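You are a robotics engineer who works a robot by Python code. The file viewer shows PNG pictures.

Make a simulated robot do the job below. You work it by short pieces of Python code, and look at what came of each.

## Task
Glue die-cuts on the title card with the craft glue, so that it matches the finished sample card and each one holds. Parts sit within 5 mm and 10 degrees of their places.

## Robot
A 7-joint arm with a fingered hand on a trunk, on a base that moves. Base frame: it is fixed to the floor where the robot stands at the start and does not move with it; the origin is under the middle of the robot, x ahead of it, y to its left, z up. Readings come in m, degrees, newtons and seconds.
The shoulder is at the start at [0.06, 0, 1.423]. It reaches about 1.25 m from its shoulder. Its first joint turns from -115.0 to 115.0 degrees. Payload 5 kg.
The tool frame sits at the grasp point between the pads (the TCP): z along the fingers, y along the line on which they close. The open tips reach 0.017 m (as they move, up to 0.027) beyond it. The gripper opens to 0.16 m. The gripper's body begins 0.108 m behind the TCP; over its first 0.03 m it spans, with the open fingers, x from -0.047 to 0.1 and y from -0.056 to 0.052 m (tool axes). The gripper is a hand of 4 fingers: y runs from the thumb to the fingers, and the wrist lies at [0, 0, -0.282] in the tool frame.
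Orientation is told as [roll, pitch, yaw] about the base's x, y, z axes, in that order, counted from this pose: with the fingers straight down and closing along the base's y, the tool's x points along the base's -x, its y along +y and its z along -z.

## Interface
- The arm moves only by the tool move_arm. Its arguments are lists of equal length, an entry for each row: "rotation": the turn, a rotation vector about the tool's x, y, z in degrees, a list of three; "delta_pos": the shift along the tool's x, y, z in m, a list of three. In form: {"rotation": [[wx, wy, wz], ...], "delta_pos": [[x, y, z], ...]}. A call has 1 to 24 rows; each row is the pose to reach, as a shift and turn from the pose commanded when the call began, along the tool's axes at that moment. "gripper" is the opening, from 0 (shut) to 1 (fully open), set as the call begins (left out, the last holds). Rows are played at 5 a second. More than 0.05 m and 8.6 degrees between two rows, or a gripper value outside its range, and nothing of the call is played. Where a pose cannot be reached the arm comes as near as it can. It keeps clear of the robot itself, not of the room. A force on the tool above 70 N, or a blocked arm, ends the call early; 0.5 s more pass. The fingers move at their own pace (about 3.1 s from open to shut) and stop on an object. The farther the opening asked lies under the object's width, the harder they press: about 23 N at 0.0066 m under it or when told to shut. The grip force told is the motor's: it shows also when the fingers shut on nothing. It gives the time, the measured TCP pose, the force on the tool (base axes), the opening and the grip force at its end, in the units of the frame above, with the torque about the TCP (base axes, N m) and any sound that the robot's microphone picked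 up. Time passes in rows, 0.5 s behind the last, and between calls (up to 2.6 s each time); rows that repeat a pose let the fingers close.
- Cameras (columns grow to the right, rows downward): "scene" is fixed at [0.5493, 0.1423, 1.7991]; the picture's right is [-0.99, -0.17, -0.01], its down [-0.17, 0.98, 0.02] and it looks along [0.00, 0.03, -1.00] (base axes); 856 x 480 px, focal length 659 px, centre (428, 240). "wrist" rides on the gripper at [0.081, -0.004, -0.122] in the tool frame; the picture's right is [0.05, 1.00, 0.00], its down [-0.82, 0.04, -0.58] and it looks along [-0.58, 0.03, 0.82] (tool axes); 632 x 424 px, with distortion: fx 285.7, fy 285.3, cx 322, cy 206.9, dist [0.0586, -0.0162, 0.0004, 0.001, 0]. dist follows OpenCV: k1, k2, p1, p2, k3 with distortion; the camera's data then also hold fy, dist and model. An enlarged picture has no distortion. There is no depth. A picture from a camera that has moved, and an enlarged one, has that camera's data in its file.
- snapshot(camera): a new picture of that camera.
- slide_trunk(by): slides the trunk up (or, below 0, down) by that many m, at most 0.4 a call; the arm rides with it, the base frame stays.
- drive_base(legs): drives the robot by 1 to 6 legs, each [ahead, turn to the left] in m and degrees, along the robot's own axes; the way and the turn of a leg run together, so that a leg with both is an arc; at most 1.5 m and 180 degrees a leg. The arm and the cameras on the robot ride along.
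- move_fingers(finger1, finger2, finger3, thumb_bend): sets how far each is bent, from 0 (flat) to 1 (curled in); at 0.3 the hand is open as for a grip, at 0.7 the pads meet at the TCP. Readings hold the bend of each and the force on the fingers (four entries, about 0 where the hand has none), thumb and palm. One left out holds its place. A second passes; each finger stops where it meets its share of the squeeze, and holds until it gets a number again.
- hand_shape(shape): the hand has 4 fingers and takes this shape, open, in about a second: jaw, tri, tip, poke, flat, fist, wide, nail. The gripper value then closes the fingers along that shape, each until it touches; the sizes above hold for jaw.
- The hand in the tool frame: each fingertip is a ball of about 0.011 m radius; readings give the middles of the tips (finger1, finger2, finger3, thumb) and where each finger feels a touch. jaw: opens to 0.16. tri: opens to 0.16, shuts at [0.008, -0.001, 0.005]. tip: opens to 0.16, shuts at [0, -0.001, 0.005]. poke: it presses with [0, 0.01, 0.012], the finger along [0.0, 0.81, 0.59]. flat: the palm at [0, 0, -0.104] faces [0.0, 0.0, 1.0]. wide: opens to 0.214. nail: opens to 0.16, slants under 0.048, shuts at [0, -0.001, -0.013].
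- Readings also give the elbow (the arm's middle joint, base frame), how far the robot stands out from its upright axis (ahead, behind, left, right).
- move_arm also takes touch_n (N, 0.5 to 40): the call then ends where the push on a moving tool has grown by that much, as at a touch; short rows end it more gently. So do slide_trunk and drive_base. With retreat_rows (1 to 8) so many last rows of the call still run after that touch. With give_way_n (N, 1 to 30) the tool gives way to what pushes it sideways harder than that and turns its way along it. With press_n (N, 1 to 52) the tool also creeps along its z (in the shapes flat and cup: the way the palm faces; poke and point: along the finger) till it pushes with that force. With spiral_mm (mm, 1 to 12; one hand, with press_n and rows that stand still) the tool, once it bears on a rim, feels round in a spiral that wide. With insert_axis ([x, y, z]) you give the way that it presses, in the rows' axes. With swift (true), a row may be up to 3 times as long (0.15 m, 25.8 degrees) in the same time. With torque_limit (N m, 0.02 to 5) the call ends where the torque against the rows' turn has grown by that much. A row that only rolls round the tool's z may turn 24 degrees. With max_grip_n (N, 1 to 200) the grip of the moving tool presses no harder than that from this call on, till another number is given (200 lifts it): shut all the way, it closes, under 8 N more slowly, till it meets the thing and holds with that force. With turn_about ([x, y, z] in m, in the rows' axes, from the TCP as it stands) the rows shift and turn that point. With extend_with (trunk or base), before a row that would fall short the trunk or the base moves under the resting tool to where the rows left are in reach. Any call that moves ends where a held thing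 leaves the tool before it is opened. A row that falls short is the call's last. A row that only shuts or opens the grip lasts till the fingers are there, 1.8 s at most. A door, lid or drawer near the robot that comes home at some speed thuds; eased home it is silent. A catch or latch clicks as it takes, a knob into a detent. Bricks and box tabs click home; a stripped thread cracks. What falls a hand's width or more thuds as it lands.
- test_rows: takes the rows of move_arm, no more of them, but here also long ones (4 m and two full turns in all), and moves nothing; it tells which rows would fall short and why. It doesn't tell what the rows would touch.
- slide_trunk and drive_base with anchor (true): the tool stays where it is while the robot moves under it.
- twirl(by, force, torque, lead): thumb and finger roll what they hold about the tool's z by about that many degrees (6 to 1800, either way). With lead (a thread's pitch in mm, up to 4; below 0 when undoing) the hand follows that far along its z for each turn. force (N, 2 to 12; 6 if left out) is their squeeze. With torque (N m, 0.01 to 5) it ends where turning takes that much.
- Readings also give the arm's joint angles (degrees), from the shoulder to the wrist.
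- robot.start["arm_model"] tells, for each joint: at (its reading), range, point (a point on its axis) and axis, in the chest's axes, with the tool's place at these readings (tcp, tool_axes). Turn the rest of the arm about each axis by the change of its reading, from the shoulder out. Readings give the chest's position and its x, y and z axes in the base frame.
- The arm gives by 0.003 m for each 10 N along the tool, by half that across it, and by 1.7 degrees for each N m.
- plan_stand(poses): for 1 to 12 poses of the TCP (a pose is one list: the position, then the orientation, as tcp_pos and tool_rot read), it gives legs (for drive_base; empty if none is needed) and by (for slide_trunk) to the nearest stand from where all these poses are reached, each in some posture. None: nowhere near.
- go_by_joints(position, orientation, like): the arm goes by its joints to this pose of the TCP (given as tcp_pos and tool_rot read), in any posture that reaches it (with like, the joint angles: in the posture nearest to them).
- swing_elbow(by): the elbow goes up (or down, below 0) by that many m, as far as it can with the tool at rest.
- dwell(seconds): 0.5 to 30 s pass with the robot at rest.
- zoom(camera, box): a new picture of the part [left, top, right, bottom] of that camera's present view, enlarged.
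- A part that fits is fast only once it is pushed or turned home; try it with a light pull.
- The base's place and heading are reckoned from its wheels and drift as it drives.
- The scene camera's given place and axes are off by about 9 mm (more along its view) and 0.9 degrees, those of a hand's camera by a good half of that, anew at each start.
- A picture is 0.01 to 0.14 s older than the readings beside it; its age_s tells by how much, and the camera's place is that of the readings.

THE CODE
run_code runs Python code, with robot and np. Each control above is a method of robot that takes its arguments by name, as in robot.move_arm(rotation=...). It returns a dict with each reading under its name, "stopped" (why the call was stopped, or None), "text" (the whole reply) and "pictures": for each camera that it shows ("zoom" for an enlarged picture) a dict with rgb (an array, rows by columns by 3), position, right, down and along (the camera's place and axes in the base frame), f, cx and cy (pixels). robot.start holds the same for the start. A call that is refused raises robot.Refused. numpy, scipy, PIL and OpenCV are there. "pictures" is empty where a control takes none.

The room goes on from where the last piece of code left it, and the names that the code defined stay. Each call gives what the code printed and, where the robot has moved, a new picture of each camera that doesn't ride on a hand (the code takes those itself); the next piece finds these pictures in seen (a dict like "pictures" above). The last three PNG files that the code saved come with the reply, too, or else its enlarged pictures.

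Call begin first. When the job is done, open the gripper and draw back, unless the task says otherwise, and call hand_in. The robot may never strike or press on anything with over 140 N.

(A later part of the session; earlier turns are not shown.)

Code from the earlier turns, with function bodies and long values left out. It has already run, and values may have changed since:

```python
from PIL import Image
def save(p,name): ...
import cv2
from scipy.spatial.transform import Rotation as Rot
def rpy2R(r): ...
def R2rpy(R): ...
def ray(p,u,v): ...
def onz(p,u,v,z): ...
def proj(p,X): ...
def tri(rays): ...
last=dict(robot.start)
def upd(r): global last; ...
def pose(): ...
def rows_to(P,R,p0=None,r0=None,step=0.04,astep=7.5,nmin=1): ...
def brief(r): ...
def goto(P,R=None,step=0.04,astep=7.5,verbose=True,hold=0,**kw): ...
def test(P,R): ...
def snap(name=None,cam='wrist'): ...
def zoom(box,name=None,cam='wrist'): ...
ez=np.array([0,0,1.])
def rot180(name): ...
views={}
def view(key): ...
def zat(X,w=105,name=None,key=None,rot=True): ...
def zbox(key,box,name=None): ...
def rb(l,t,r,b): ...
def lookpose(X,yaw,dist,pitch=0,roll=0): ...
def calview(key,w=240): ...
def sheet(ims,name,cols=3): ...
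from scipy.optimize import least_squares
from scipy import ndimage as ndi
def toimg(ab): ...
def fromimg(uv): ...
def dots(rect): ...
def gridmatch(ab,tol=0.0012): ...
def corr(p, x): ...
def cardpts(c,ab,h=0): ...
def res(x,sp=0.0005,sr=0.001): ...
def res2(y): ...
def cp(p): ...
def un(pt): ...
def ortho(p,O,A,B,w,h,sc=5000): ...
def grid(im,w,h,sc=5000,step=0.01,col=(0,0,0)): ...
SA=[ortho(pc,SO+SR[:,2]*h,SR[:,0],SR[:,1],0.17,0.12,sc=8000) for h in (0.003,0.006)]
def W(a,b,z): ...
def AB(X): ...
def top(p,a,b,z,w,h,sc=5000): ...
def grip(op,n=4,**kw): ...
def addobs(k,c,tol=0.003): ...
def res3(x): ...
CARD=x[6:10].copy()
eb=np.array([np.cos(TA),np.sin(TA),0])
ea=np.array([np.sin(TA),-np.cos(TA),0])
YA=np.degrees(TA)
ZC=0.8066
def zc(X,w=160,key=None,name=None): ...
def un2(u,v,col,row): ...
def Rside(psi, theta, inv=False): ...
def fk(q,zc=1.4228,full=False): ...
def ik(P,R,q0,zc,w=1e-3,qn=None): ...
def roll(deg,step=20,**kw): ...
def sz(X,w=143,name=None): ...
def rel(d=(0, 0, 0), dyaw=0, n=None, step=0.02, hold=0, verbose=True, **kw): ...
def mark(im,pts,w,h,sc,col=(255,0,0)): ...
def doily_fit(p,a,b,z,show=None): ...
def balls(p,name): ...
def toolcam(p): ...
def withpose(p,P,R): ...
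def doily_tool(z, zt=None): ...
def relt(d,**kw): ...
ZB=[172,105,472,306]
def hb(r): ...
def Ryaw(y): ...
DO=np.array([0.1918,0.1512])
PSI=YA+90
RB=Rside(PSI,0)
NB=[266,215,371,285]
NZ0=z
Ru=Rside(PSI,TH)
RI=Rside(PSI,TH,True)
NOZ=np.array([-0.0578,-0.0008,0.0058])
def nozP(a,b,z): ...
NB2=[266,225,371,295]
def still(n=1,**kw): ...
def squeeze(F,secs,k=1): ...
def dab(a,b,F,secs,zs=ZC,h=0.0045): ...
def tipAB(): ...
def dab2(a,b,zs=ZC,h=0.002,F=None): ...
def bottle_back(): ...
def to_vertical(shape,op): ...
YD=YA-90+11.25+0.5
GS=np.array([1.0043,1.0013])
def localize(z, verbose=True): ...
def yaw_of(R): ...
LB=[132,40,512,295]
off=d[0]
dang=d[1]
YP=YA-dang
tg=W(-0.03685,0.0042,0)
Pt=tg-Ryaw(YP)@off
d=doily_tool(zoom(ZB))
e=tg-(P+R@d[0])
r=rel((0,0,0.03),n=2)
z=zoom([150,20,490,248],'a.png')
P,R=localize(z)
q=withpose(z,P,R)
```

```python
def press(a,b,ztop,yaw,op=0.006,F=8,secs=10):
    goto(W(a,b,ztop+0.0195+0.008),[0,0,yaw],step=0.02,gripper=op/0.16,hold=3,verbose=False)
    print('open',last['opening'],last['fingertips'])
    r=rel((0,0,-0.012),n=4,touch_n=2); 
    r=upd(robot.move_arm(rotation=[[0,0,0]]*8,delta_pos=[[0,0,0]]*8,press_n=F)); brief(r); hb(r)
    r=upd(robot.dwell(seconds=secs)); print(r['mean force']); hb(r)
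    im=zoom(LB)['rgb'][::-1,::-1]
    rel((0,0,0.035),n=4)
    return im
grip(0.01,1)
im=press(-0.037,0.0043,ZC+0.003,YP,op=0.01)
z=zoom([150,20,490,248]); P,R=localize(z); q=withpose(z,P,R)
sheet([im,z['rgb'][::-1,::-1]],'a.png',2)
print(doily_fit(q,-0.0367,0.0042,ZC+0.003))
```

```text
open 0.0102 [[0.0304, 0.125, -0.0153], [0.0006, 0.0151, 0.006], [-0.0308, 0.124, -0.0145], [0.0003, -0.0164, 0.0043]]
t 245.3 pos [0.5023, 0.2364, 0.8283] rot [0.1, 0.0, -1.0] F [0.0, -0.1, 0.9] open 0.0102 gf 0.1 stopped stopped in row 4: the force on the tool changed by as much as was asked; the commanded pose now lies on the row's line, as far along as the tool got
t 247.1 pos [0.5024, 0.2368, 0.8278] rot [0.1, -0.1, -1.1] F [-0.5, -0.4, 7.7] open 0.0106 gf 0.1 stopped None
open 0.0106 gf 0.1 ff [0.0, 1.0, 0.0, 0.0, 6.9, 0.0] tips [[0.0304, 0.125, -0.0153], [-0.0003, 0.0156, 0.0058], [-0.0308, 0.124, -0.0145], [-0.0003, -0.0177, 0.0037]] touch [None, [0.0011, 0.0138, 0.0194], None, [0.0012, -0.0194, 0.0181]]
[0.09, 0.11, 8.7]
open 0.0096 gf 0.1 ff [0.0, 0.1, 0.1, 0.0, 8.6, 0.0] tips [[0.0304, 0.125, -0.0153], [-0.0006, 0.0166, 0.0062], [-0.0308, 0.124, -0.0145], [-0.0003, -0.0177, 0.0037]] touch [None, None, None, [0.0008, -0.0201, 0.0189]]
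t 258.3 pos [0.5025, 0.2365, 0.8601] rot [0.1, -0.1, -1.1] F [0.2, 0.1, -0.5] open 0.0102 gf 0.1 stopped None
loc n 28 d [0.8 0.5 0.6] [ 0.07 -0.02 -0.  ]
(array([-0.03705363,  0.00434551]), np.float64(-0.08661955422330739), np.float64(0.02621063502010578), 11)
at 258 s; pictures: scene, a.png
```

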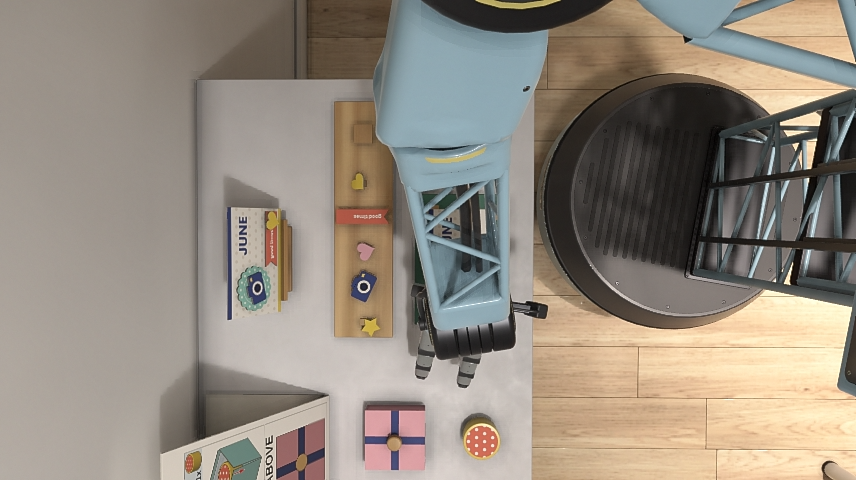

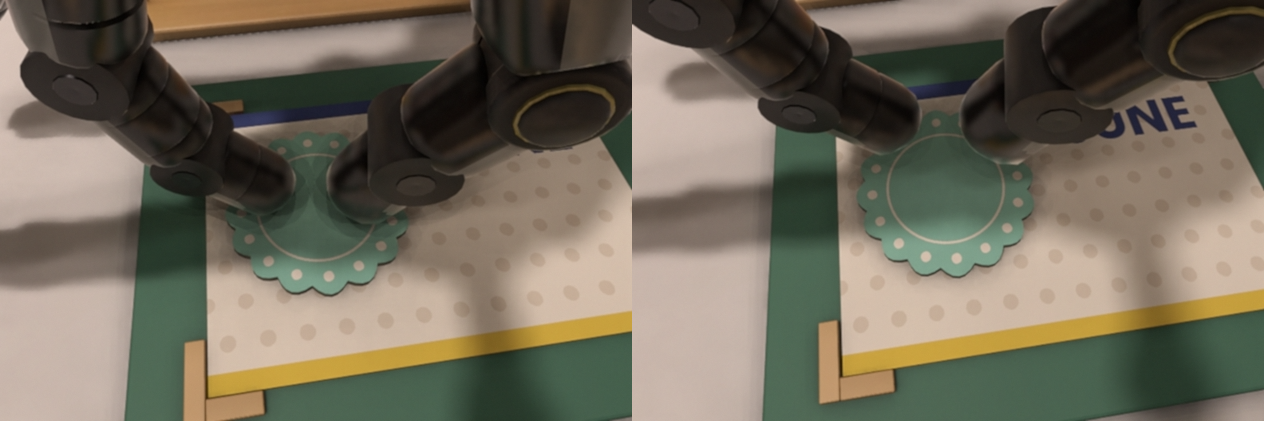

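```python
THP=np.array([0.0008,-0.0192,0.019])
def tpress(a,b,ztop,yaw,F=8,secs=8,lift=0.035):
    Pp=W(a,b,ztop)-Ryaw(yaw)@THP
    goto(Pp+[0,0,0.007],[0,0,yaw],step=0.02,hold=1,verbose=False)
    r=rel((0,0,-0.012),n=5,touch_n=2,verbose=False); 
    r=upd(robot.move_arm(rotation=[[0,0,0]]*8,delta_pos=[[0,0,0]]*8,press_n=F))
    r=upd(robot.dwell(seconds=secs)); P,R=pose(); t=r.get('touch'); 
    print('press t',r['t'],r['mean force'],r['finger forces'],[None if x is None else AB(P+R@np.array(x)).round(4) for x in (t or [])])
    im=zoom(LB)['rgb'][::-1,::-1]
    rel((0,0,lift),n=max(2,int(lift/0.008)),verbose=False)
    return im
im=tpress(-0.037,0.0043,ZC+0.003,YP)
goto(W(-0.02,0.0,0.89),[0,0,YA],gripper=0.04/0.16,hold=1)
z=zoom([130,0,510,255]); P,R=localize(z); q=withpose(z,P,R)
sheet([im,z['rgb'][::-1,::-1]],'a.png',2)
print(doily_fit(q,-0.0367,0.0042,ZC+0.003))
```

```text
press t 270.7 [-0.25, -0.13, 8.25] [0.0, 0.1, 0.0, 0.0, 8.9, 0.0] [None, None, None, array([-0.0364,  0.003 ,  0.8075])]
t 273.0 pos [0.5006, 0.2173, 0.8916] rot [-0.1, 0.3, 10.1] F [-0.1, -0.7, 0.6] open 0.0381 gf 0.1 stopped None
loc n 32 d [ 0.   1.1 -0.4] [ 0.13 -0.06 -0.11]
(array([-0.03707346,  0.00438019]), np.float64(-0.11748120097870071), np.float64(0.02622713762992643), 16)
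at 273 s; pictures: scene, a.png
```

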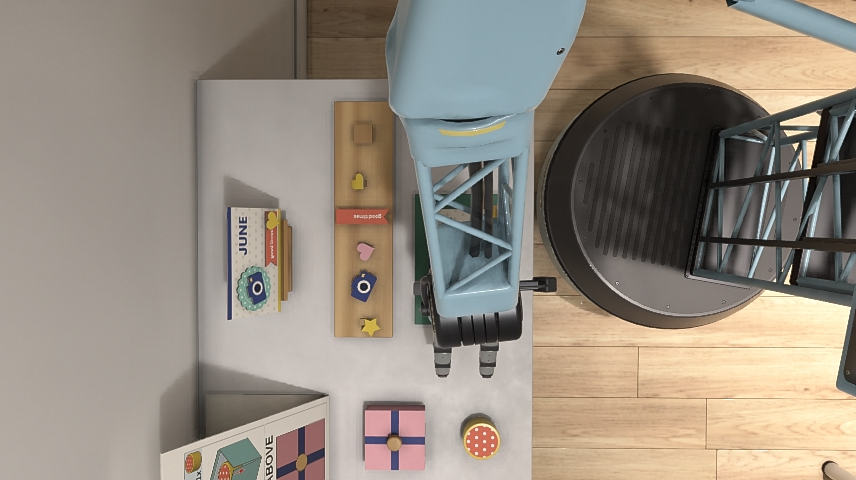

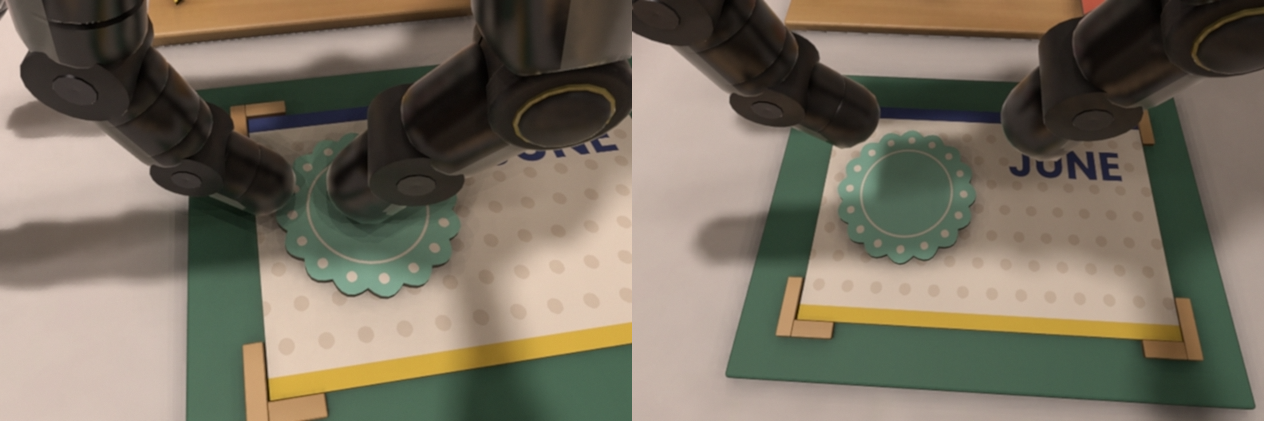

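```python
def ymask(im):
    f=im.astype(float); return (f[...,2]/np.maximum(f[...,1],1)<0.42)&(f[...,1]/np.maximum(f[...,0],1)>0.68)&(f[...,1]>35)
def contour(m,pt=None):
    m=ndi.binary_fill_holes(ndi.binary_opening(m,iterations=1)); lab,n=ndi.label(m)
    k=lab[pt[1],pt[0]] if pt is not None else 1+np.argmax(ndi.sum(m,lab,range(1,n+1)))
    c=max(cv2.findContours((lab==k).astype(np.uint8),cv2.RETR_EXTERNAL,cv2.CHAIN_APPROX_NONE)[0],key=len)[:,0].astype(float)
    return c,lab==k
m=ymask(SA[1]); m[820:]=0
c,mm=contour(m,(1140,700)); ys,xs=np.nonzero(mm)
HC=np.array([(xs.mean()-680)/8000,(480-ys.mean())/8000])*1.004; print('heart centroid',HC)
def rot2(d): t=np.radians(d); return np.array([[np.cos(t),-np.sin(t)],[np.sin(t),np.cos(t)]])
HO=(np.c_[(c[:,0]-680)/8000,(480-c[:,1])/8000]*1.004-HC)@rot2(15).T   # upright heart about centroid
print(HO.min(0),HO.max(0))
from scipy.spatial import cKDTree
hk=['yhA','yhB','yh2','yh3']; hcs={}
for k in hk:
    cc_,_=contour(ymask(views[k]['p']['rgb'])); hcs[k]=cc_[::3]
Bm=np.stack([ea,eb,ez],1)
def hpts(x): 
    R=Rot.from_rotvec([x[3],x[4],0]).as_matrix()@Rot.from_euler('z',x[5]).as_matrix()
    return (np.c_[HO,np.zeros(len(HO))]@R.T+x[:3])@Bm.T+[CARD[0],CARD[1],0]
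def f(x):
    out=[]
    for i,k in enumerate(hk):
        q=cp(views[k]['p']); q['position']=q['position']+x[6+3*i:9+3*i]
        d,_=cKDTree(proj(q,hpts(x))).query(hcs[k]); out+= [d/3,x[6+3*i:9+3*i]/0.0007]
    return np.concatenate(out)
s=least_squares(f,np.r_[0.117,0.156,0.818,np.radians(-33),0,np.radians(-44),np.zeros(12)],x_scale=np.r_[[1e-3]*3,[.02]*3,[1e-3]*12],loss='soft_l1',diff_step=None); HX=s.x
print(HX[:3],np.degrees(HX[3:6]),np.sqrt(np.mean(s.fun**2)))
ims=[]
for i,k in enumerate(hk):
    q=cp(views[k]['p']); q['position']=q['position']+HX[6+3*i:9+3*i]; im=q['rgb'].copy()
    cv2.polylines(im,[proj(q,hpts(HX)).round().astype(np.int32)],True,(255,0,0),1); ims.append(im[::-1,::-1])
sheet(ims,'a.png',2)
Rh=Rot.from_rotvec([HX[3],HX[4],0]).as_matrix()@Rot.from_euler('z',HX[5]).as_matrix()
cloud=np.vstack([np.c_[HO,-np.ones(len(HO))*t]@Rh.T+HX[:3] for t in np.linspace(0,0.003,7)]); print(cloud.min(0),cloud.max(0))
for b in [0.150,0.152,0.154,0.156]:
    o=[]
    for sg,rad,zc_ in((-1,0.0102,0.8205),(1,0.012,0.822)):
        dd=rad**2-(cloud[:,1]-b)**2-(cloud[:,2]-zc_)**2; ok=dd>0
        reach=sg*cloud[ok,0]+np.sqrt(dd[ok]); j=np.argmax(reach); o.append((cloud[ok][j],np.array([sg*reach[j],b,zc_])))
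    ax=o[1][0]-o[0][0]; ax/=np.linalg.norm(ax)
    print(b,[(p_.round(4),round(np.degrees(np.arccos(abs((c_-p_)@ax)/np.linalg.norm(c_-p_))),1)) for p_,c_ in o])
```

```text
heart centroid [ 0.05838492 -0.02738631]
[-0.01297263 -0.01444348] [0.01329468 0.00967895]
[0.11721961 0.15494678 0.82087762] [-34.86884966  -0.17174466 -43.67489409] 0.3197784800996081
[0.10705209 0.14465851 0.81094102] [0.13050405 0.16566041 0.82681747]
0.15 [(array([0.1075, 0.1505, 0.8203]), np.float64(2.0)), (array([0.1305, 0.1519, 0.8206]), np.float64(13.8))]
0.152 [(array([0.1074, 0.1531, 0.8197]), np.float64(11.5)), (array([0.1305, 0.1524, 0.8214]), np.float64(1.7))]
0.154 [(array([0.1074, 0.1536, 0.8205]), np.float64(3.8)), (array([0.1305, 0.1533, 0.8221]), np.float64(6.3))]
0.156 [(array([0.1074, 0.156 , 0.8201]), np.float64(9.4)), (array([0.1305, 0.1533, 0.8221]), np.float64(20.6))]
at 273 s; pictures: a.png
```

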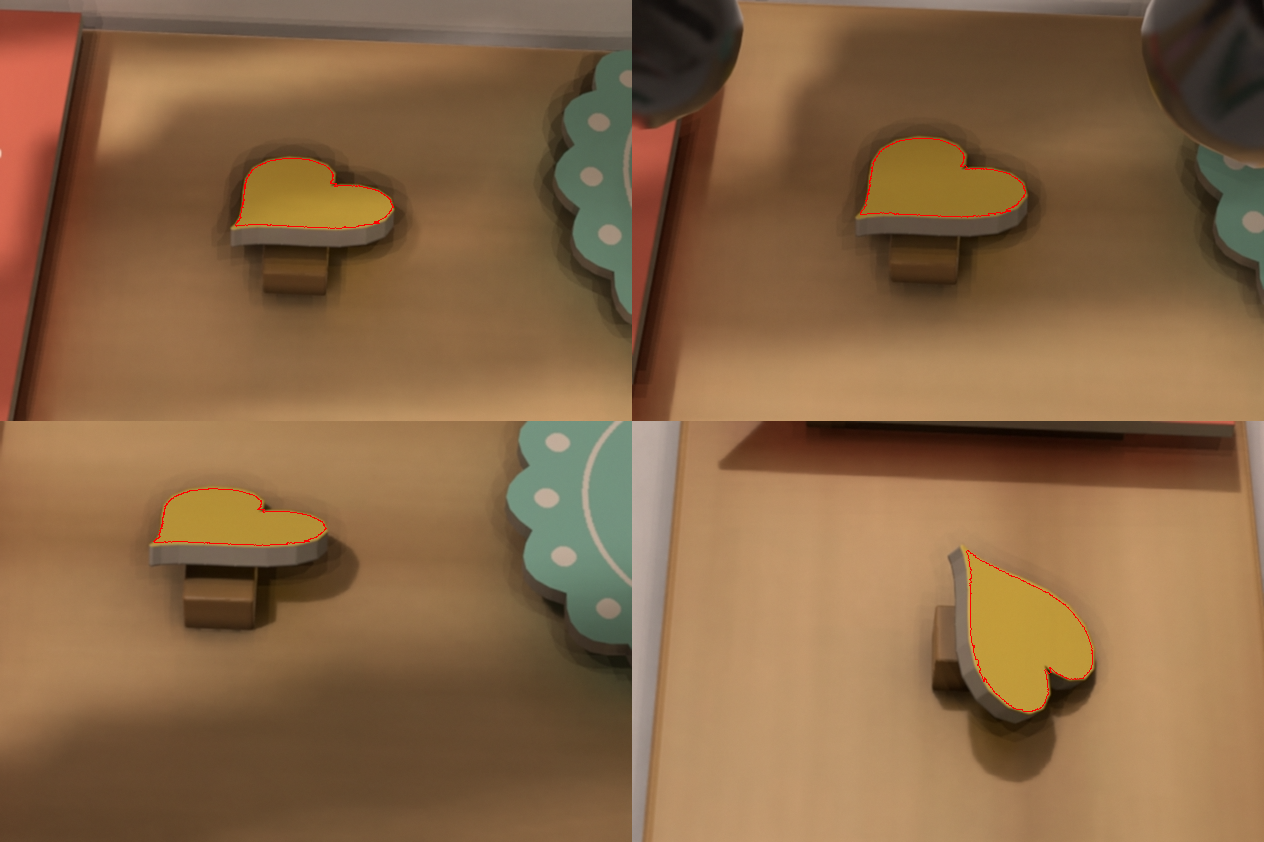

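```python
def cam_feats(im,sc):
    f=im.astype(float); br=f[...,2]/np.maximum(f[...,0],1)
    blue=ndi.binary_opening(br>1.15,iterations=1); lab,n=ndi.label(blue); k=1+np.argmax(ndi.sum(blue,lab,range(1,n+1)))
    body=ndi.binary_fill_holes(ndi.binary_closing(lab==k,iterations=2)); holes=body&~ndi.binary_closing(lab==k,iterations=2)
    lab,n=ndi.label(holes); ar=ndi.sum(holes,lab,range(1,n+1)); o=np.argsort(ar)[::-1]
    cen=[np.array(ndi.center_of_mass(lab==i+1))[::-1] for i in o[:2]]
    return cen[0],cen[1],2*np.sqrt(ar[o[0]]/np.pi)/sc,body
l,fl,dia,body=cam_feats(SA[1][200:700,150:650],8000); v=(fl-l)*[1,-1]/8000
ys,xs=np.nonzero(body)
LENS=np.array([(l[0]+150-680)/8000,(480-200-l[1])/8000])*1.004; FA=np.degrees(np.arctan2(v[1],v[0])); FD=np.linalg.norm(v)*1.004
print(LENS,FA,FD,dia,'centroid rel lens',(np.array([xs.mean(),ys.mean()])-l)*[1,-1]/8000)
def cam_fit(p,a,b,z,show=None):
    sc=8000; im=top(p,a,b,z,0.07,0.07,sc); l,fl,dia,body=cam_feats(im,sc); v=(fl-l)*[1,-1]/sc
    c=np.array([l[0]/sc-0.035,0.035-l[1]/sc])
    if show: Image.fromarray(mark(grid(im,.07,.07,sc),[c,c+v],.07,.07,sc)).save(show)
    return np.array([a,b])+c,np.degrees(np.arctan2(v[1],v[0]))-FA+15.1,np.linalg.norm(v),dia
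for k in ['camA','t3a']: print(cam_fit(cp(views[k]['p']),-0.0395,0.1475,0.8185))
YC=YA+65
print(test(W(-0.039,0.149,0.83),[0,0,YC]),test(W(-0.036,0.004,0.83),[0,0,YC+41]))
goto(W(-0.039,0.149,0.88),[0,0,YC],gripper=0.044/0.16,verbose=False)
goto(W(-0.039,0.149,0.85),[0,0,YC],hold=2); print(last['joint angles'])
z=zc(W(-0.039,0.148,0.8185),220,'camB','a.png'); print(cam_fit(z,-0.0395,0.1475,0.8185,'b.png'))
```

```text
[-0.0363602  0.002223 ] 43.528053845150296 0.017284330995971382 0.019897683666924054 centroid rel lens [-0.00020652  0.0009239 ]
(array([-0.04019112,  0.14945438]), np.float64(-24.887815144015796), np.float64(0.017282517388474902), np.float64(0.019803476314685677))
(array([-0.03880433,  0.14617019]), np.float64(-24.862359628189395), np.float64(0.01719821301974126), np.float64(0.019746131677046447))
every row is in reach
fingertips at the last pose, as now bent (base frame): [[0.515, 0.266, 0.844], [0.615, 0.27, 0.822], [0.532, 0.324, 0.844], [0.675, 0.254, 0.825]] every row is in reach
fingertips at the last pose, as now bent (base frame): [[0.402, 0.153, 0.843], [0.475, 0.221, 0.821], [0.377, 0.207, 0.843], [0.53, 0.249, 0.825]]
t 276.2 pos [0.6435, 0.2638, 0.8501] rot [-0.3, -0.1, 75.0] F [-0.3, 0.2, -0.4] open 0.0423 gf 0.1 stopped None
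[6.1, 76.7, 39.8, 98.5, -79.6, 39.3, -83.7]
(array([-0.03911315,  0.14890947]), np.float64(-24.88247868407577), np.float64(0.017219621685381915), np.float64(0.020011340064750666))
at 276 s; pictures: scene, a.png, b.png
```

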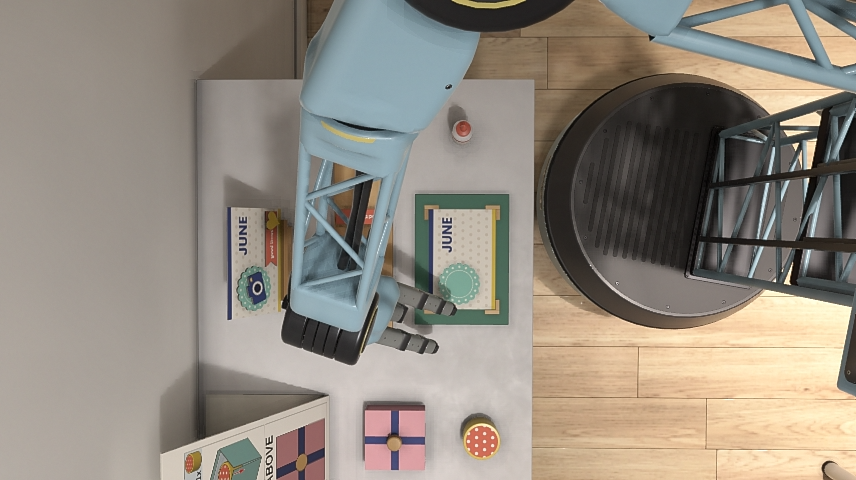

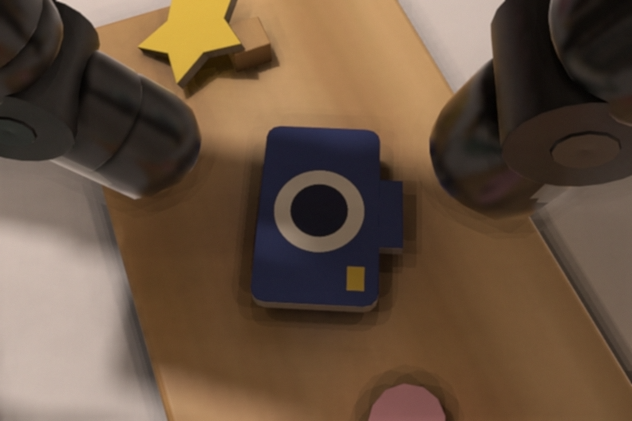

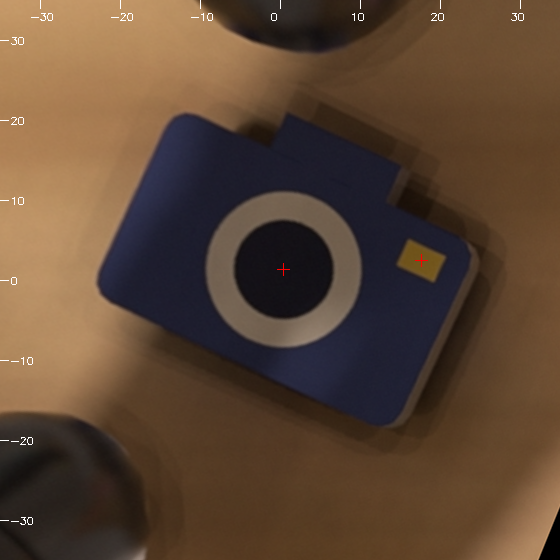

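```python
BA,BB=0.1895,0.0012
def to_bottle():
    P,R=pose(); goto([P[0],P[1],0.93],None,verbose=False)
    goto(W(0.12,0.09,1.0),[0,0,YA-90],verbose=False)
    upd(robot.hand_shape(shape='jaw'))
    goto(W(0.28,0.0,1.0),Rside(PSI,30,True),gripper=0.07/0.16,verbose=False); print(last['joint angles'])
    roll(180)
    goto(W(0.27,BB,0.92),RB,verbose=False)
    goto(W(0.25,BB,0.856),RB,step=0.015,hold=1,verbose=False)
    r=goto(W(BA+0.0048,BB,0.853),RB,step=0.01,hold=1,touch_n=3,verbose=False)
    r=goto(W(BA+0.0048,BB,0.847),RB,step=0.002,hold=2,touch_n=2); hb(r); print(AB(pose()[0]))
    sz(W(0.2,0,0.85),143,'a.png'); zoom(NB,'b.png'); rot180('b.png')
to_bottle()
```

```text
[68.4, 82.0, 49.4, 101.0, -11.8, 57.3, -32.2]
t 287.5 pos [0.5552, -0.0773, 1.0] rot [0.8, -60.0, 99.5] F [-0.1, 0.0, 0.1] open 0.0704 gf 0.0 stopped None
[36.6, 64.8, 7.5, 101.2, 37.8, 66.1, 106.8]
t 294.7 pos [0.5392, 0.0075, 0.8468] rot [87.2, -89.7, 12.7] F [-0.3, -0.2, 0.3] open 0.0704 gf 0.0 stopped None
open 0.0704 gf 0.0 ff [0.0, 0.0, 0.0, 0.0, 0.1, 0.1] tips [[0.0297, 0.0457, 0.0058], [-0.0002, 0.0459, 0.005], [-0.0296, 0.0458, 0.0057], [-0.0005, -0.0474, 0.0041]] touch None
[0.19347247 0.00141758 0.8468    ]
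at 295 s; pictures: scene, a.png, b.png
```

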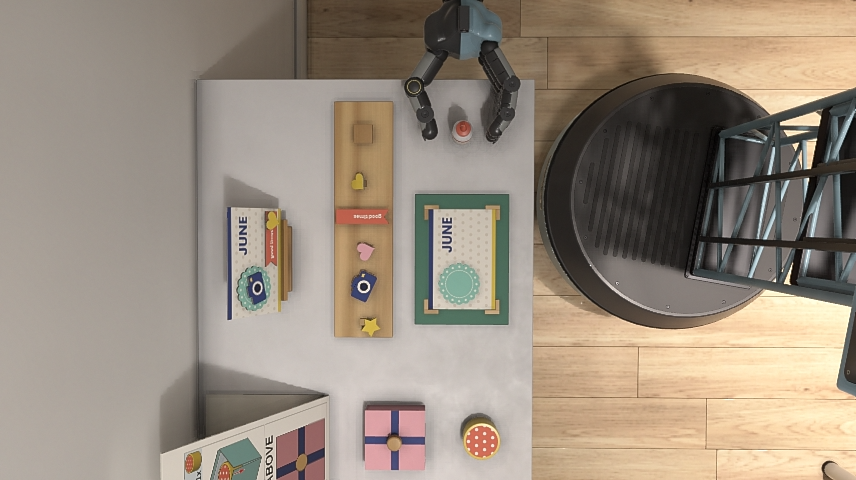

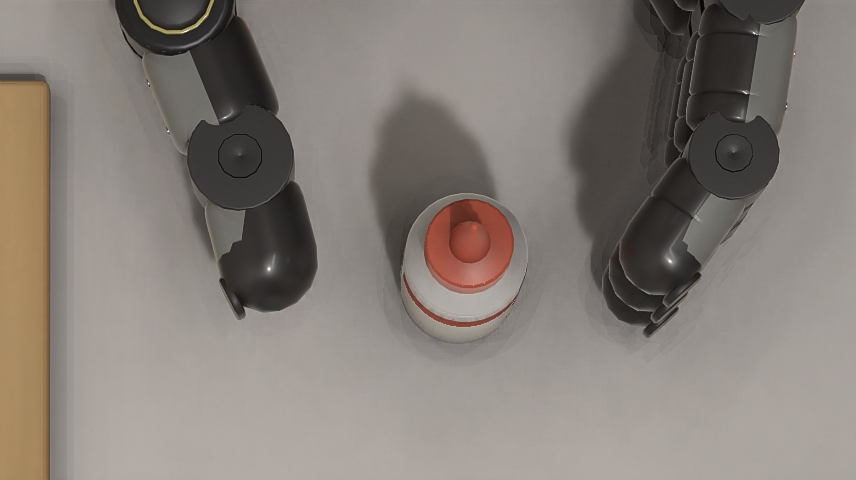

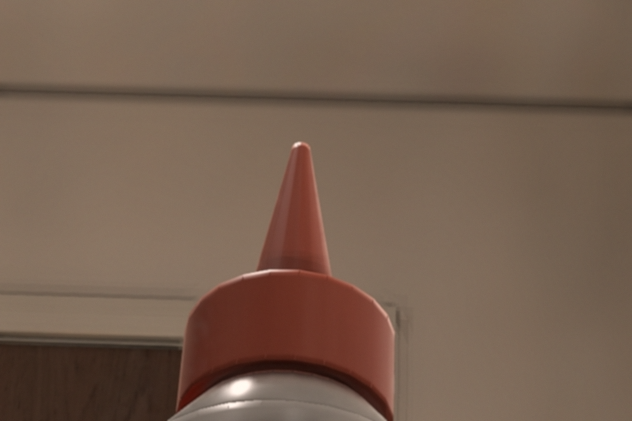

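```python
def noz_px(z):
    f=z['rgb'].astype(float); m=ndi.binary_opening((f[...,0]/np.maximum(f[...,1],1)>1.6),iterations=1); m[:,:250]=0; m[:,390:]=0
    lab,n=ndi.label(m); k=1+np.argmax(ndi.sum(m,lab,range(1,n+1))); ys,xs=np.nonzero(lab==k); v=ys.max()
    return xs[ys>=v-6].mean(),v-1.0
def noz_tool(z,xt):
    o,dd=ray(toolcam(z),*noz_px(z)); return o+dd*(xt-o[0])/dd[0]
print(noz_px(NZ0),noz_tool(NZ0,-0.0578))
def bottle_up():
    global NOZ
    r=grip(0,1,max_grip_n=4); hb(r); zg=pose()[0][2]
    r=rel((0,0,0.02),n=3,verbose=False)
    r=goto(W(0.20,0,0.97),RB,step=0.025,verbose=False); hb(r)
    NOZ=noz_tool(zoom(NB),-(0.9041-zg)); print('NOZ',NOZ.round(4))
def invert_over(a,b):
    P=nozP(a,b,0.9); P[2]=0.96
    goto(P,Ru,step=0.035,verbose=False); roll(-180,step=18)
    goto(nozP(a,b,ZC+0.03),RI,step=0.025,verbose=False)
def dab3(a,b,zs,h=0.002):
    goto(nozP(a,b,zs+0.011),RI,step=0.02,verbose=False,hold=1)
    z=zoom([176,190,456,378]); P,R=localize(z,False); e=W(a,b,zs+h)-(P+R@NOZ)
    r=rel(e,n=2,touch_n=1.5,verbose=False)
    z=zoom([176,190,456,378]); P,R=localize(z,False)
    print('dab',AB(P+R@NOZ).round(4),r['wrist_force'],r['stopped'],last['t'])
    im=zoom(NB2)['rgb']
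    rel((0,0,0.011),n=1,verbose=False)
    return im
bottle_up()
u=np.array([np.cos(np.radians(15.1)),np.sin(np.radians(15.1))])
invert_over(*LENS)
ims=[dab3(*(LENS+s_*0.0105*u),ZC+0.003) for s_ in (0,1,-1)]
goto(nozP(LENS[0]-0.025,LENS[1],ZC+0.04),RI,verbose=False)
z=zoom([176,190,456,378]); P,R=localize(z); q=withpose(z,P,R)
sheet(ims+[grid(top(q,*LENS,ZC+0.003,0.07,0.07,6000),.07,.07,6000)],'a.png',2); print(doily_fit(q,-0.0367,0.0042,ZC+0.003))
```

```text
(np.float64(311.98214285714283), np.float64(273.0)) [-0.0578     -0.00102084  0.006206  ]
open 0.0256 gf 4.1 ff [0.3, 0.1, 1.0, 0.1, 1.4, 0.1] tips [[0.0312, 0.0238, 0.0064], [0.0, 0.0228, 0.0058], [-0.0303, 0.017, 0.0079], [-0.0002, -0.0279, 0.0036]] touch [None, None, [-0.0306, 0.0086, 0.0063], [0.0005, -0.016, 0.0047]]
open 0.0249 gf 4.7 ff [1.1, 1.5, 1.2, 0.1, 3.6, 0.0] tips [[0.0295, 0.0212, 0.0068], [0.0, 0.0228, 0.0058], [-0.0301, 0.019, 0.006], [-0.0003, -0.0272, 0.0037]] touch [[0.0301, 0.0134, 0.0052], [-0.0005, 0.0137, 0.0062], [-0.0298, 0.0098, 0.0064], [0.0, -0.0159, 0.0052]]
NOZ [-0.0573 -0.0004  0.0061]
t 304.2 pos [0.4965, 0.2488, 0.9605] rot [0.7, 68.1, -79.2] F [-0.4, -0.2, -0.9] open 0.0248 gf 4.0 stopped None
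[51.2, 95.7, 50.9, 115.5, -9.5, 25.5, -27.9]
dab [-0.0362  0.0032  0.8117] [0.6, 0.0, 0.1] None 306.6
dab [-0.0272  0.0055  0.812 ] [-0.7, 0.5, -0.7] None 308.9
dab [-4.680e-02 -1.000e-04  8.117e-01] [-0.9, -0.2, 0.0] None 311.3
loc n 9 d [-0.1  0.4 -1.1] [ 0.05  0.03 -0.06]
(array([-0.03706411,  0.00445307]), np.float64(-0.0888406585920131), np.float64(0.02627201416875724), 16)
at 313 s; pictures: scene, a.png
```

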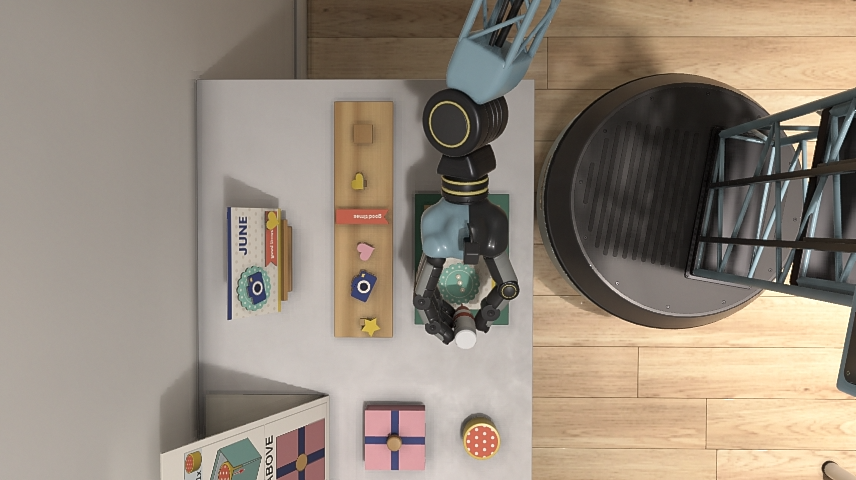

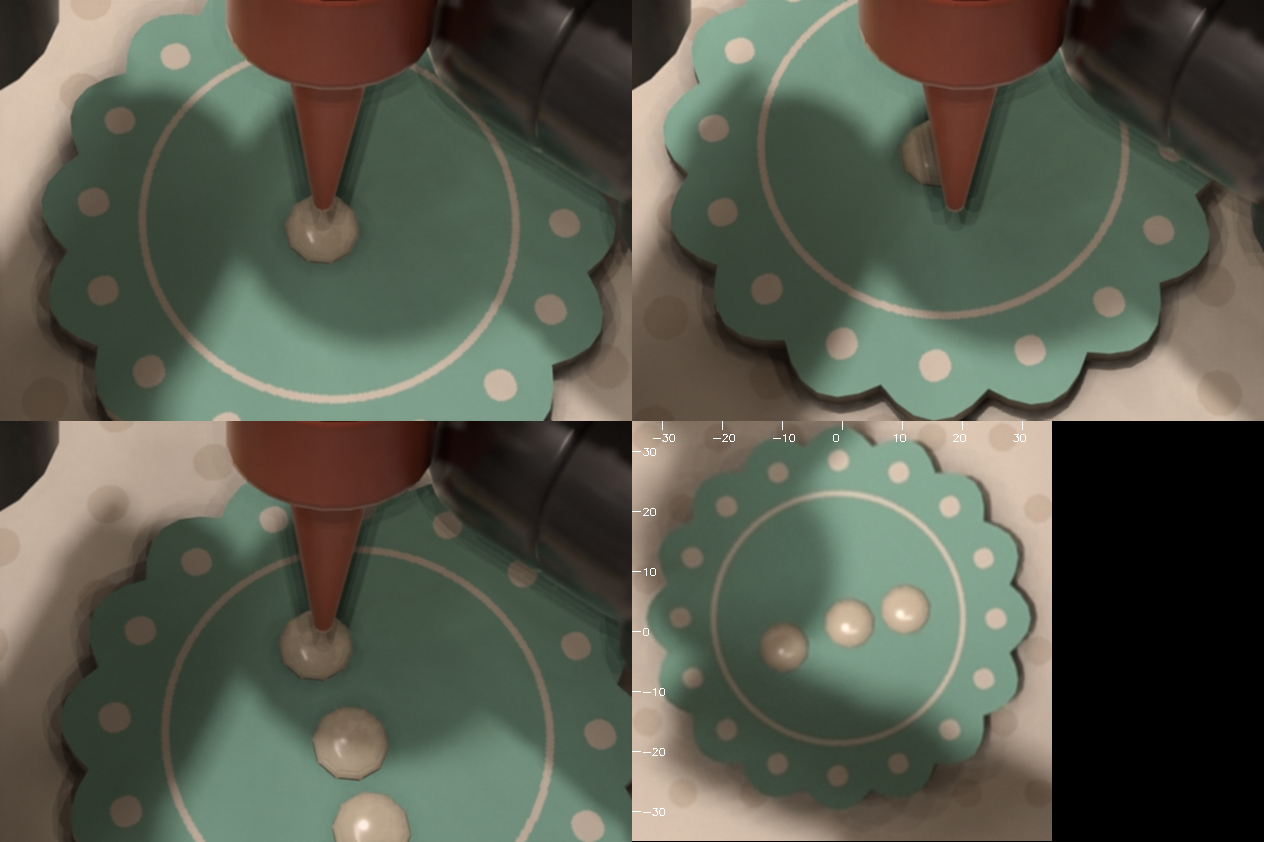

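```python
P=nozP(*LENS,0.9); P[2]=0.96
goto(P,RI,step=0.045,verbose=False)
imB=bottle_back()
to_vertical('tip',0.044)
def cam_tool(z,zt):
    Rn=rpy2R([0,0,YA+65]); P=W(0,0,1.0); q=withpose(z,P,Rn)
    c,ang,fd,dia=cam_fit(q,0,0,1.0-zt)
    return (Rn.T@(W(c[0],c[1],1.0-zt)-P)).round(4),round(ang-65,2),round(fd,5),round(dia,5)
YC=YA+65.1
goto(W(-0.02,0.12,0.90),[0,0,YA+20],gripper=0.044/0.16,astep=8.3,verbose=False)
goto(W(-0.038,0.1505,0.85),[0,0,YC],step=0.025,hold=1); print(last['joint angles'],last['opening'])
d=cam_tool(zoom([192,90,452,264]),pose()[0][2]-0.8185); print(d)
# lens should sit 2 mm toward the finger (+y) from the pinch middle
relt((d[0][0],d[0][1]-0.0015,d[0][2]-0.012),n=2,hold=1)
d=cam_tool(zoom(ZB),pose()[0][2]-0.8185); print(d)
r=relt((d[0][0],d[0][1]-0.0015,0.0065),n=4,touch_n=1.5); hb(r)
d=cam_tool(zoom(ZB,'a.png'),0.0075); print(d); rot180('a.png'); Image.fromarray(imB).save('b.png')
```

```text
t 315.6 pos [0.4958, 0.2507, 0.9593] rot [-0.1, -68.3, 99.6] F [0.3, 0.0, -1.1] open 0.0248 gf 3.9 stopped None
[26.5, 76.2, 25.7, 115.4, 60.1, 41.8, 94.4]
t 319.7 pos [0.5405, 0.0044, 0.848] rot [140.1, -89.7, -39.8] F [-0.2, 0.1, 0.3] open 0.0242 gf 4.5 stopped stopped in row 3: the force on the tool changed by as much as was asked; the commanded pose now lies on the row's line, as far along as the tool got
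open 0.0242 gf 4.5 ff [0.6, 1.2, 0.6, 0.1, 2.5, 0.1] tips [[0.0295, 0.0212, 0.0068], [0.0, 0.0215, 0.0055], [-0.0298, 0.0189, 0.007], [-0.0004, -0.0267, 0.0039]] touch [[0.0296, 0.0138, 0.0055], [-0.0002, 0.0133, 0.006], [-0.0306, 0.0107, 0.0063], [-0.0004, -0.0148, 0.0049]]
open 0.069 gf 0.0 ff [0.1, 0.1, 0.0, 0.0, 0.0, 0.0] tips [[0.0297, 0.0451, 0.0068], [0.0002, 0.0448, 0.0057], [-0.0297, 0.0457, 0.0077], [0.0003, -0.0476, 0.0042]] touch None
t 322.6 pos [0.5534, -0.0694, 0.8548] rot [93.2, -89.8, 6.5] F [-0.3, 0.1, -0.3] open 0.0691 gf 0.1 stopped None
t 326.1 pos [0.5528, -0.0772, 0.9992] rot [1.6, 60.0, -78.0] F [-0.3, 0.1, -0.5] open 0.0693 gf 0.0 stopped None
[78.1, 97.2, 65.8, 101.3, -36.6, 65.1, -12.8]
t 334.4 pos [0.6465, 0.2613, 0.8496] rot [0.1, 0.0, 75.0] F [0.8, 0.2, 0.6] open 0.0443 gf 0.1 stopped None
[12.3, 81.8, 48.7, 98.4, -86.4, 48.0, -83.4] 0.0443
(array([-0.0002,  0.0023,  0.0311]), np.float64(-89.82), np.float64(0.01725), np.float64(0.02013))
t 335.1 pos [0.6449, 0.2615, 0.8308] rot [0.1, 0.0, 74.9] F [-0.1, -0.5, 0.5] open 0.0443 gf 0.1 stopped None
(array([-0.0005,  0.0016,  0.0123]), np.float64(-89.62), np.float64(0.01732), np.float64(0.02021))
t 336.4 pos [0.646, 0.2628, 0.8263] rot [0.1, 0.0, 74.9] F [-0.7, -0.7, 0.7] open 0.0445 gf 0.1 stopped stopped in row 4: the force on the tool changed by as much as was asked; the commanded pose now lies on the row's line, as far along as the tool got
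open 0.0445 gf 0.1 ff [0.0, 0.9, 0.0, 0.1, 0.2, 0.0] tips [[0.0303, 0.1253, -0.0153], [-0.0002, 0.0331, 0.0061], [-0.0295, 0.1229, -0.0129], [0.0001, -0.035, 0.0036]] touch [None, [0.0029, 0.0322, 0.0182], None, None]
(array([0.0008, 0.0022, 0.0075]), np.float64(-89.67), np.float64(0.01719), np.float64(0.02002))
at 336 s; pictures: scene, a.png, b.png
```

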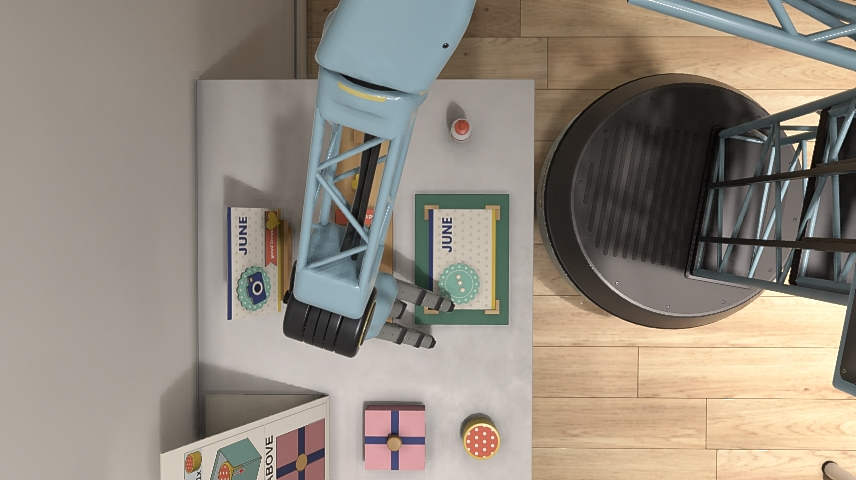

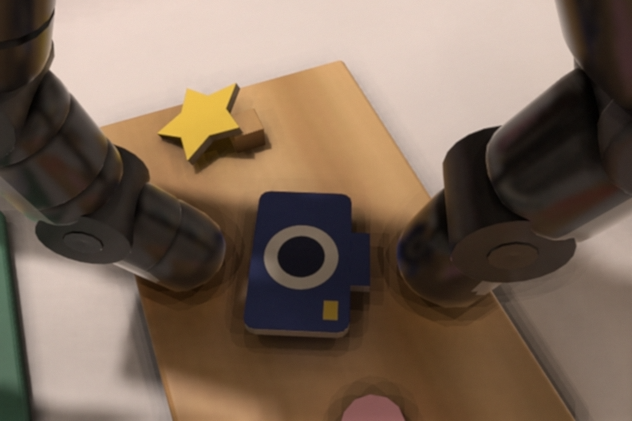

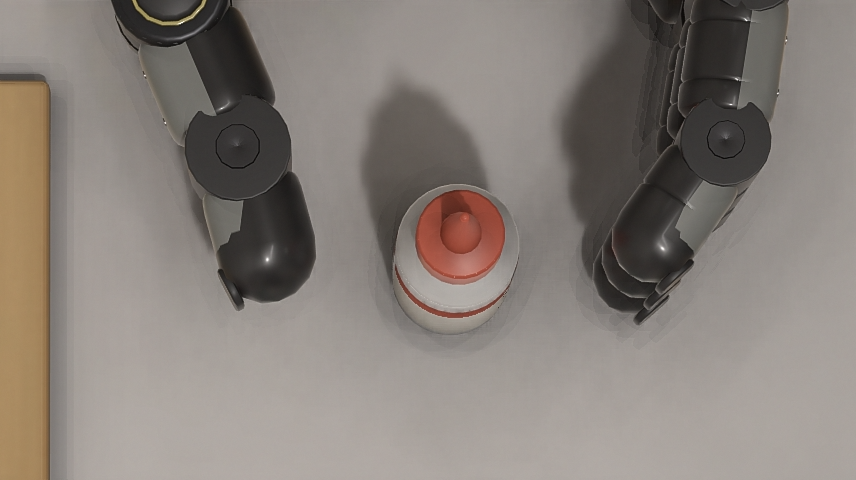

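```python
BA,BB=0.1924,0.0034
r=grip(0,1,max_grip_n=3); hb(r)
d=cam_tool(zoom(ZB),0.0075); print(d)
r=rel((0,0,0.012),n=3); hb(r)
d=cam_tool(zoom(ZB,'a.png'),0.0075); print(d); rot180('a.png')
if not r['stopped'] and r['opening']>0.02:
    rel((0,0,0.03),n=2,verbose=False)
    off=d[0]; YP=YA+15.1-d[1]; print(YP)
    tg=W(LENS[0],LENS[1],0); Pt=tg-Ryaw(YP)@off; Pt[2]=0.868
    goto(Pt,[0,0,YP],step=0.025,astep=7,verbose=False)
    Pt[2]=0.836
    goto(Pt,[0,0,YP],step=0.016,hold=1); print(last['joint angles']); hb(last)
    z=zoom(LB,'b.png'); rot180('b.png'); P,R=localize(z); d=cam_tool(zoom(ZB),0.0075); print(d,AB(P+R@d[0]),LENS,yaw_of(R)-YA+d[1],R2rpy(R))
```

```text
open 0.033 gf 0.1 ff [0.1, 0.1, 0.1, 0.0, 0.7, 0.0] tips [[0.0303, 0.1253, -0.0153], [-0.0003, 0.0262, 0.0061], [-0.0294, 0.1217, -0.0127], [-0.0002, -0.0298, 0.0037]] touch [None, None, None, [0.0086, -0.0322, 0.0194]]
(array([0.0008, 0.0024, 0.0075]), np.float64(-89.67), np.float64(0.01719), np.float64(0.02002))
t 338.2 pos [0.6467, 0.2624, 0.8402] rot [0.1, 0.0, 75.0] F [-1.2, 1.0, -0.2] open 0.0227 gf 0.0 stopped None
open 0.0227 gf 0.0 ff [0.0, 0.1, 0.1, 0.1, 0.1, 0.1] tips [[0.0301, 0.1169, -0.0079], [0.0002, 0.0194, 0.0065], [-0.0302, 0.1175, -0.0082], [0.0, -0.0245, 0.0045]] touch None
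Traceback (most recent call last):
  File "code65", line 6, in <module>
    d=cam_tool(zoom(ZB,'a.png'),0.0075); print(d); rot180('a.png')
  File "code64", line 8, in cam_tool
    c,ang,fd,dia=cam_fit(q,0,0,1.0-zt)
                 ~~~~~~~^^^^^^^^^^^^^^
  File "code61", line 14, in cam_fit
    sc=8000; im=top(p,a,b,z,0.07,0.07,sc); l,fl,dia,body=cam_feats(im,sc); v=(fl-l)*[1,-1]/sc
                                                         ~~~~~~~~~^^^^^^^
  File "code61", line 8, in cam_feats
    return cen[0],cen[1],2*np.sqrt(ar[o[0]]/np.pi)/sc,body
                  ~~~^^^
IndexError: list index out of range
at 338 s; pictures: scene, a.png
```

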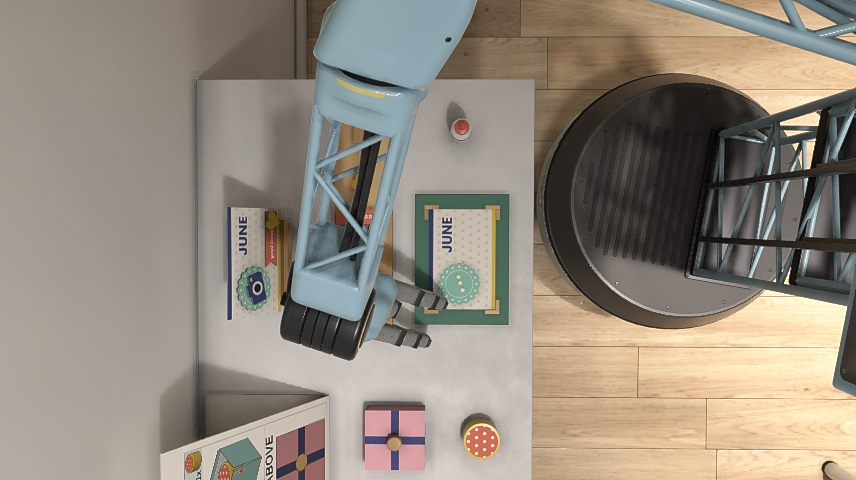

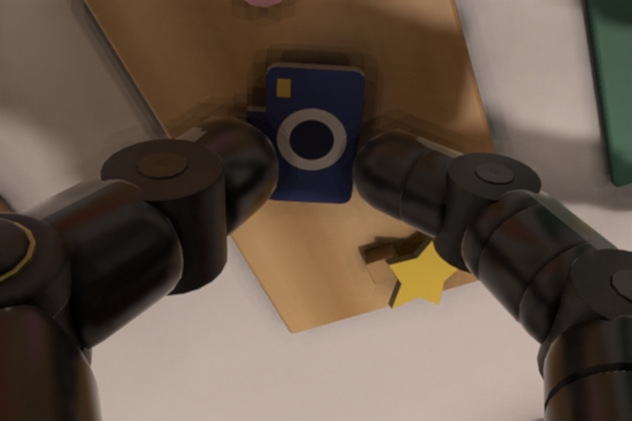

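```python
def pinch(F=3,tries=5):
    r=grip(0,1,max_grip_n=F)
    for i in range(tries):
        if r['finger forces'][1]>0.5*F and r['finger forces'][4]>0.5*F: break
        r=upd(robot.dwell(seconds=0.5))
    hb(r); return r['finger forces'][1]>0.5*F
rel((0,0,0.004),n=1,hold=2,gripper=0.044/0.16); print(last['opening'])
d=cam_tool(zoom([192,90,452,264]),pose()[0][2]-0.8185); print(d)
relt((d[0][0],d[0][1]-0.0017,d[0][2]-0.012),n=2,hold=1)
d=cam_tool(zoom(ZB),pose()[0][2]-0.8185); print(d)
r=relt((d[0][0],d[0][1]-0.0017,0.0065),n=4,touch_n=1.5); hb(r)
r=rel((0,0,0.0007),n=1); hb(r)
ok=pinch()
d=cam_tool(zoom(ZB,'a.png'),0.0078); print(d); rot180('a.png')
if ok:
    r=rel((0,0,0.012),n=3); hb(r)
    z=zoom(ZB,'a.png'); rot180('a.png'); d=cam_tool(z,0.0078); print(d)
```

```text
t 339.9 pos [0.6452, 0.2623, 0.8422] rot [0.1, 0.0, 74.9] F [-0.1, 0.3, -0.2] open 0.0423 gf 0.2 stopped None
0.0423
(array([ 0.0004, -0.0028,  0.0237]), np.float64(-90.34), np.float64(0.01729), np.float64(0.02021))
t 340.7 pos [0.6492, 0.2611, 0.83] rot [0.2, 0.0, 74.9] F [-0.6, -0.8, 0.6] open 0.0426 gf 0.1 stopped None
(array([0.0007, 0.0001, 0.0115]), np.float64(-90.32), np.float64(0.01717), np.float64(0.02004))
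t 342.1 pos [0.6508, 0.2619, 0.8263] rot [0.1, 0.0, 74.9] F [-0.3, 0.0, 0.1] open 0.0432 gf 0.0 stopped stopped in row 4: the force on the tool changed by as much as was asked; the commanded pose now lies on the row's line, as far along as the tool got
open 0.0432 gf 0.0 ff [0.1, 0.1, 0.0, 0.1, 0.7, 0.1] tips [[0.0299, 0.125, -0.0148], [0.0001, 0.0306, 0.0059], [-0.03, 0.1244, -0.0157], [0.0003, -0.0336, 0.0036]] touch [None, None, None, [0.0029, -0.0383, 0.0184]]
t 342.5 pos [0.6502, 0.2601, 0.8279] rot [0.1, 0.0, 74.9] F [0.1, 0.7, 0.1] open 0.0432 gf 0.0 stopped None
open 0.0432 gf 0.0 ff [0.0, 0.0, 0.0, 0.1, 0.0, 0.0] tips [[0.0299, 0.125, -0.0148], [0.0001, 0.0306, 0.0059], [-0.03, 0.1244, -0.0157], [0.0003, -0.0336, 0.0036]] touch None
open 0.0259 gf 2.6 ff [0.1, 2.9, 0.0, 0.1, 2.9, 0.0] tips [[0.0303, 0.1174, -0.0086], [-0.0001, 0.0235, 0.0063], [-0.0301, 0.1167, -0.0078], [-0.0003, -0.0262, 0.004]] touch [None, [-0.0007, 0.0147, 0.0078], None, [-0.0007, -0.0151, 0.0083]]
(array([0.0005, 0.0017, 0.0078]), np.float64(-90.27), np.float64(0.01712), np.float64(0.01986))
t 345.1 pos [0.6497, 0.2618, 0.835] rot [0.1, 0.0, 74.9] F [-0.5, 0.5, 0.2] open 0.0136 gf 0.0 stopped stopped in row 3: the held thing left the tool; the commanded pose is now the measured one
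open 0.0136 gf 0.0 ff [0.1, 0.6, 0.0, 0.0, 0.0, 0.0] tips [[0.0297, 0.1226, -0.0133], [0.0002, 0.0177, 0.0071], [-0.0299, 0.1238, -0.0136], [-0.0002, -0.0198, 0.0046]] touch [None, [-0.0037, 0.0159, 0.0172], None, None]
Traceback (most recent call last):
  File "code66", line 18, in <module>
    z=zoom(ZB,'a.png'); rot180('a.png'); d=cam_tool(z,0.0078); print(d)
                                           ~~~~~~~~^^^^^^^^^^
  File "code64", line 8, in cam_tool
    c,ang,fd,dia=cam_fit(q,0,0,1.0-zt)
                 ~~~~~~~^^^^^^^^^^^^^^
  File "code61", line 14, in cam_fit
    sc=8000; im=top(p,a,b,z,0.07,0.07,sc); l,fl,dia,body=cam_feats(im,sc); v=(fl-l)*[1,-1]/sc
                                                         ~~~~~~~~~^^^^^^^
  File "code61", line 8, in cam_feats
    return cen[0],cen[1],2*np.sqrt(ar[o[0]]/np.pi)/sc,body
           ~~~^^^
IndexError: list index out of range
at 345 s; pictures: scene, a.png
```

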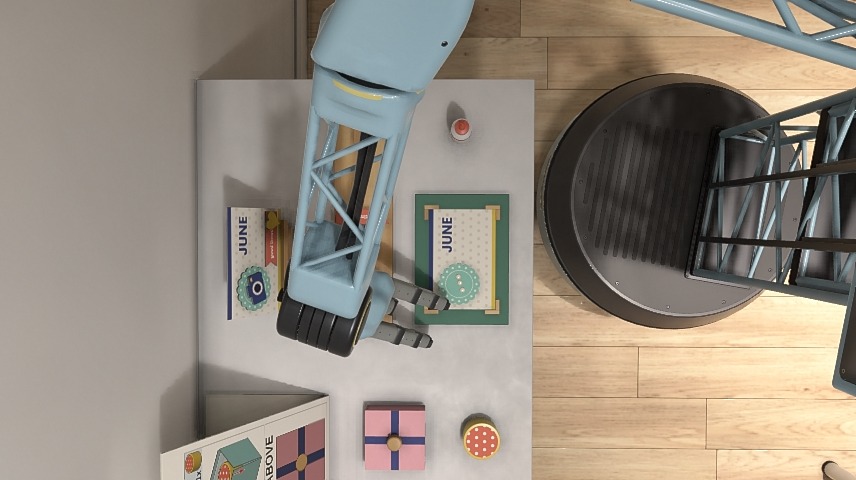

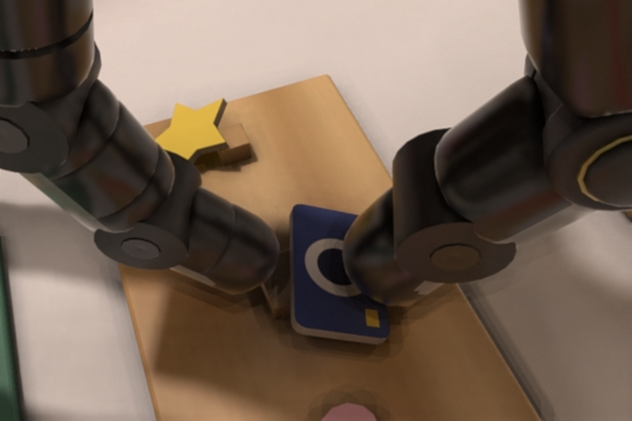

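```python
r=rel((0,0,0.025),n=3,gripper=0.06/0.16,hold=1); hb(r)
z1=zc(W(-0.035,0.155,0.815),200,'camC','a.png')
sz(W(-0.035,0.155,0.815),143,'b.png')
```

```text
t 348.3 pos [0.6518, 0.2614, 0.8594] rot [0.1, 0.0, 74.9] F [0.6, -0.1, -0.3] open 0.0594 gf 0.1 stopped None
open 0.0594 gf 0.1 ff [0.1, 0.1, 0.1, 0.0, 0.0, 0.1] tips [[0.0301, 0.1247, -0.015], [0.0005, 0.0411, 0.0079], [-0.0299, 0.1238, -0.0136], [0.0, -0.043, 0.0049]] touch None
at 348 s; pictures: scene, a.png, b.png
```

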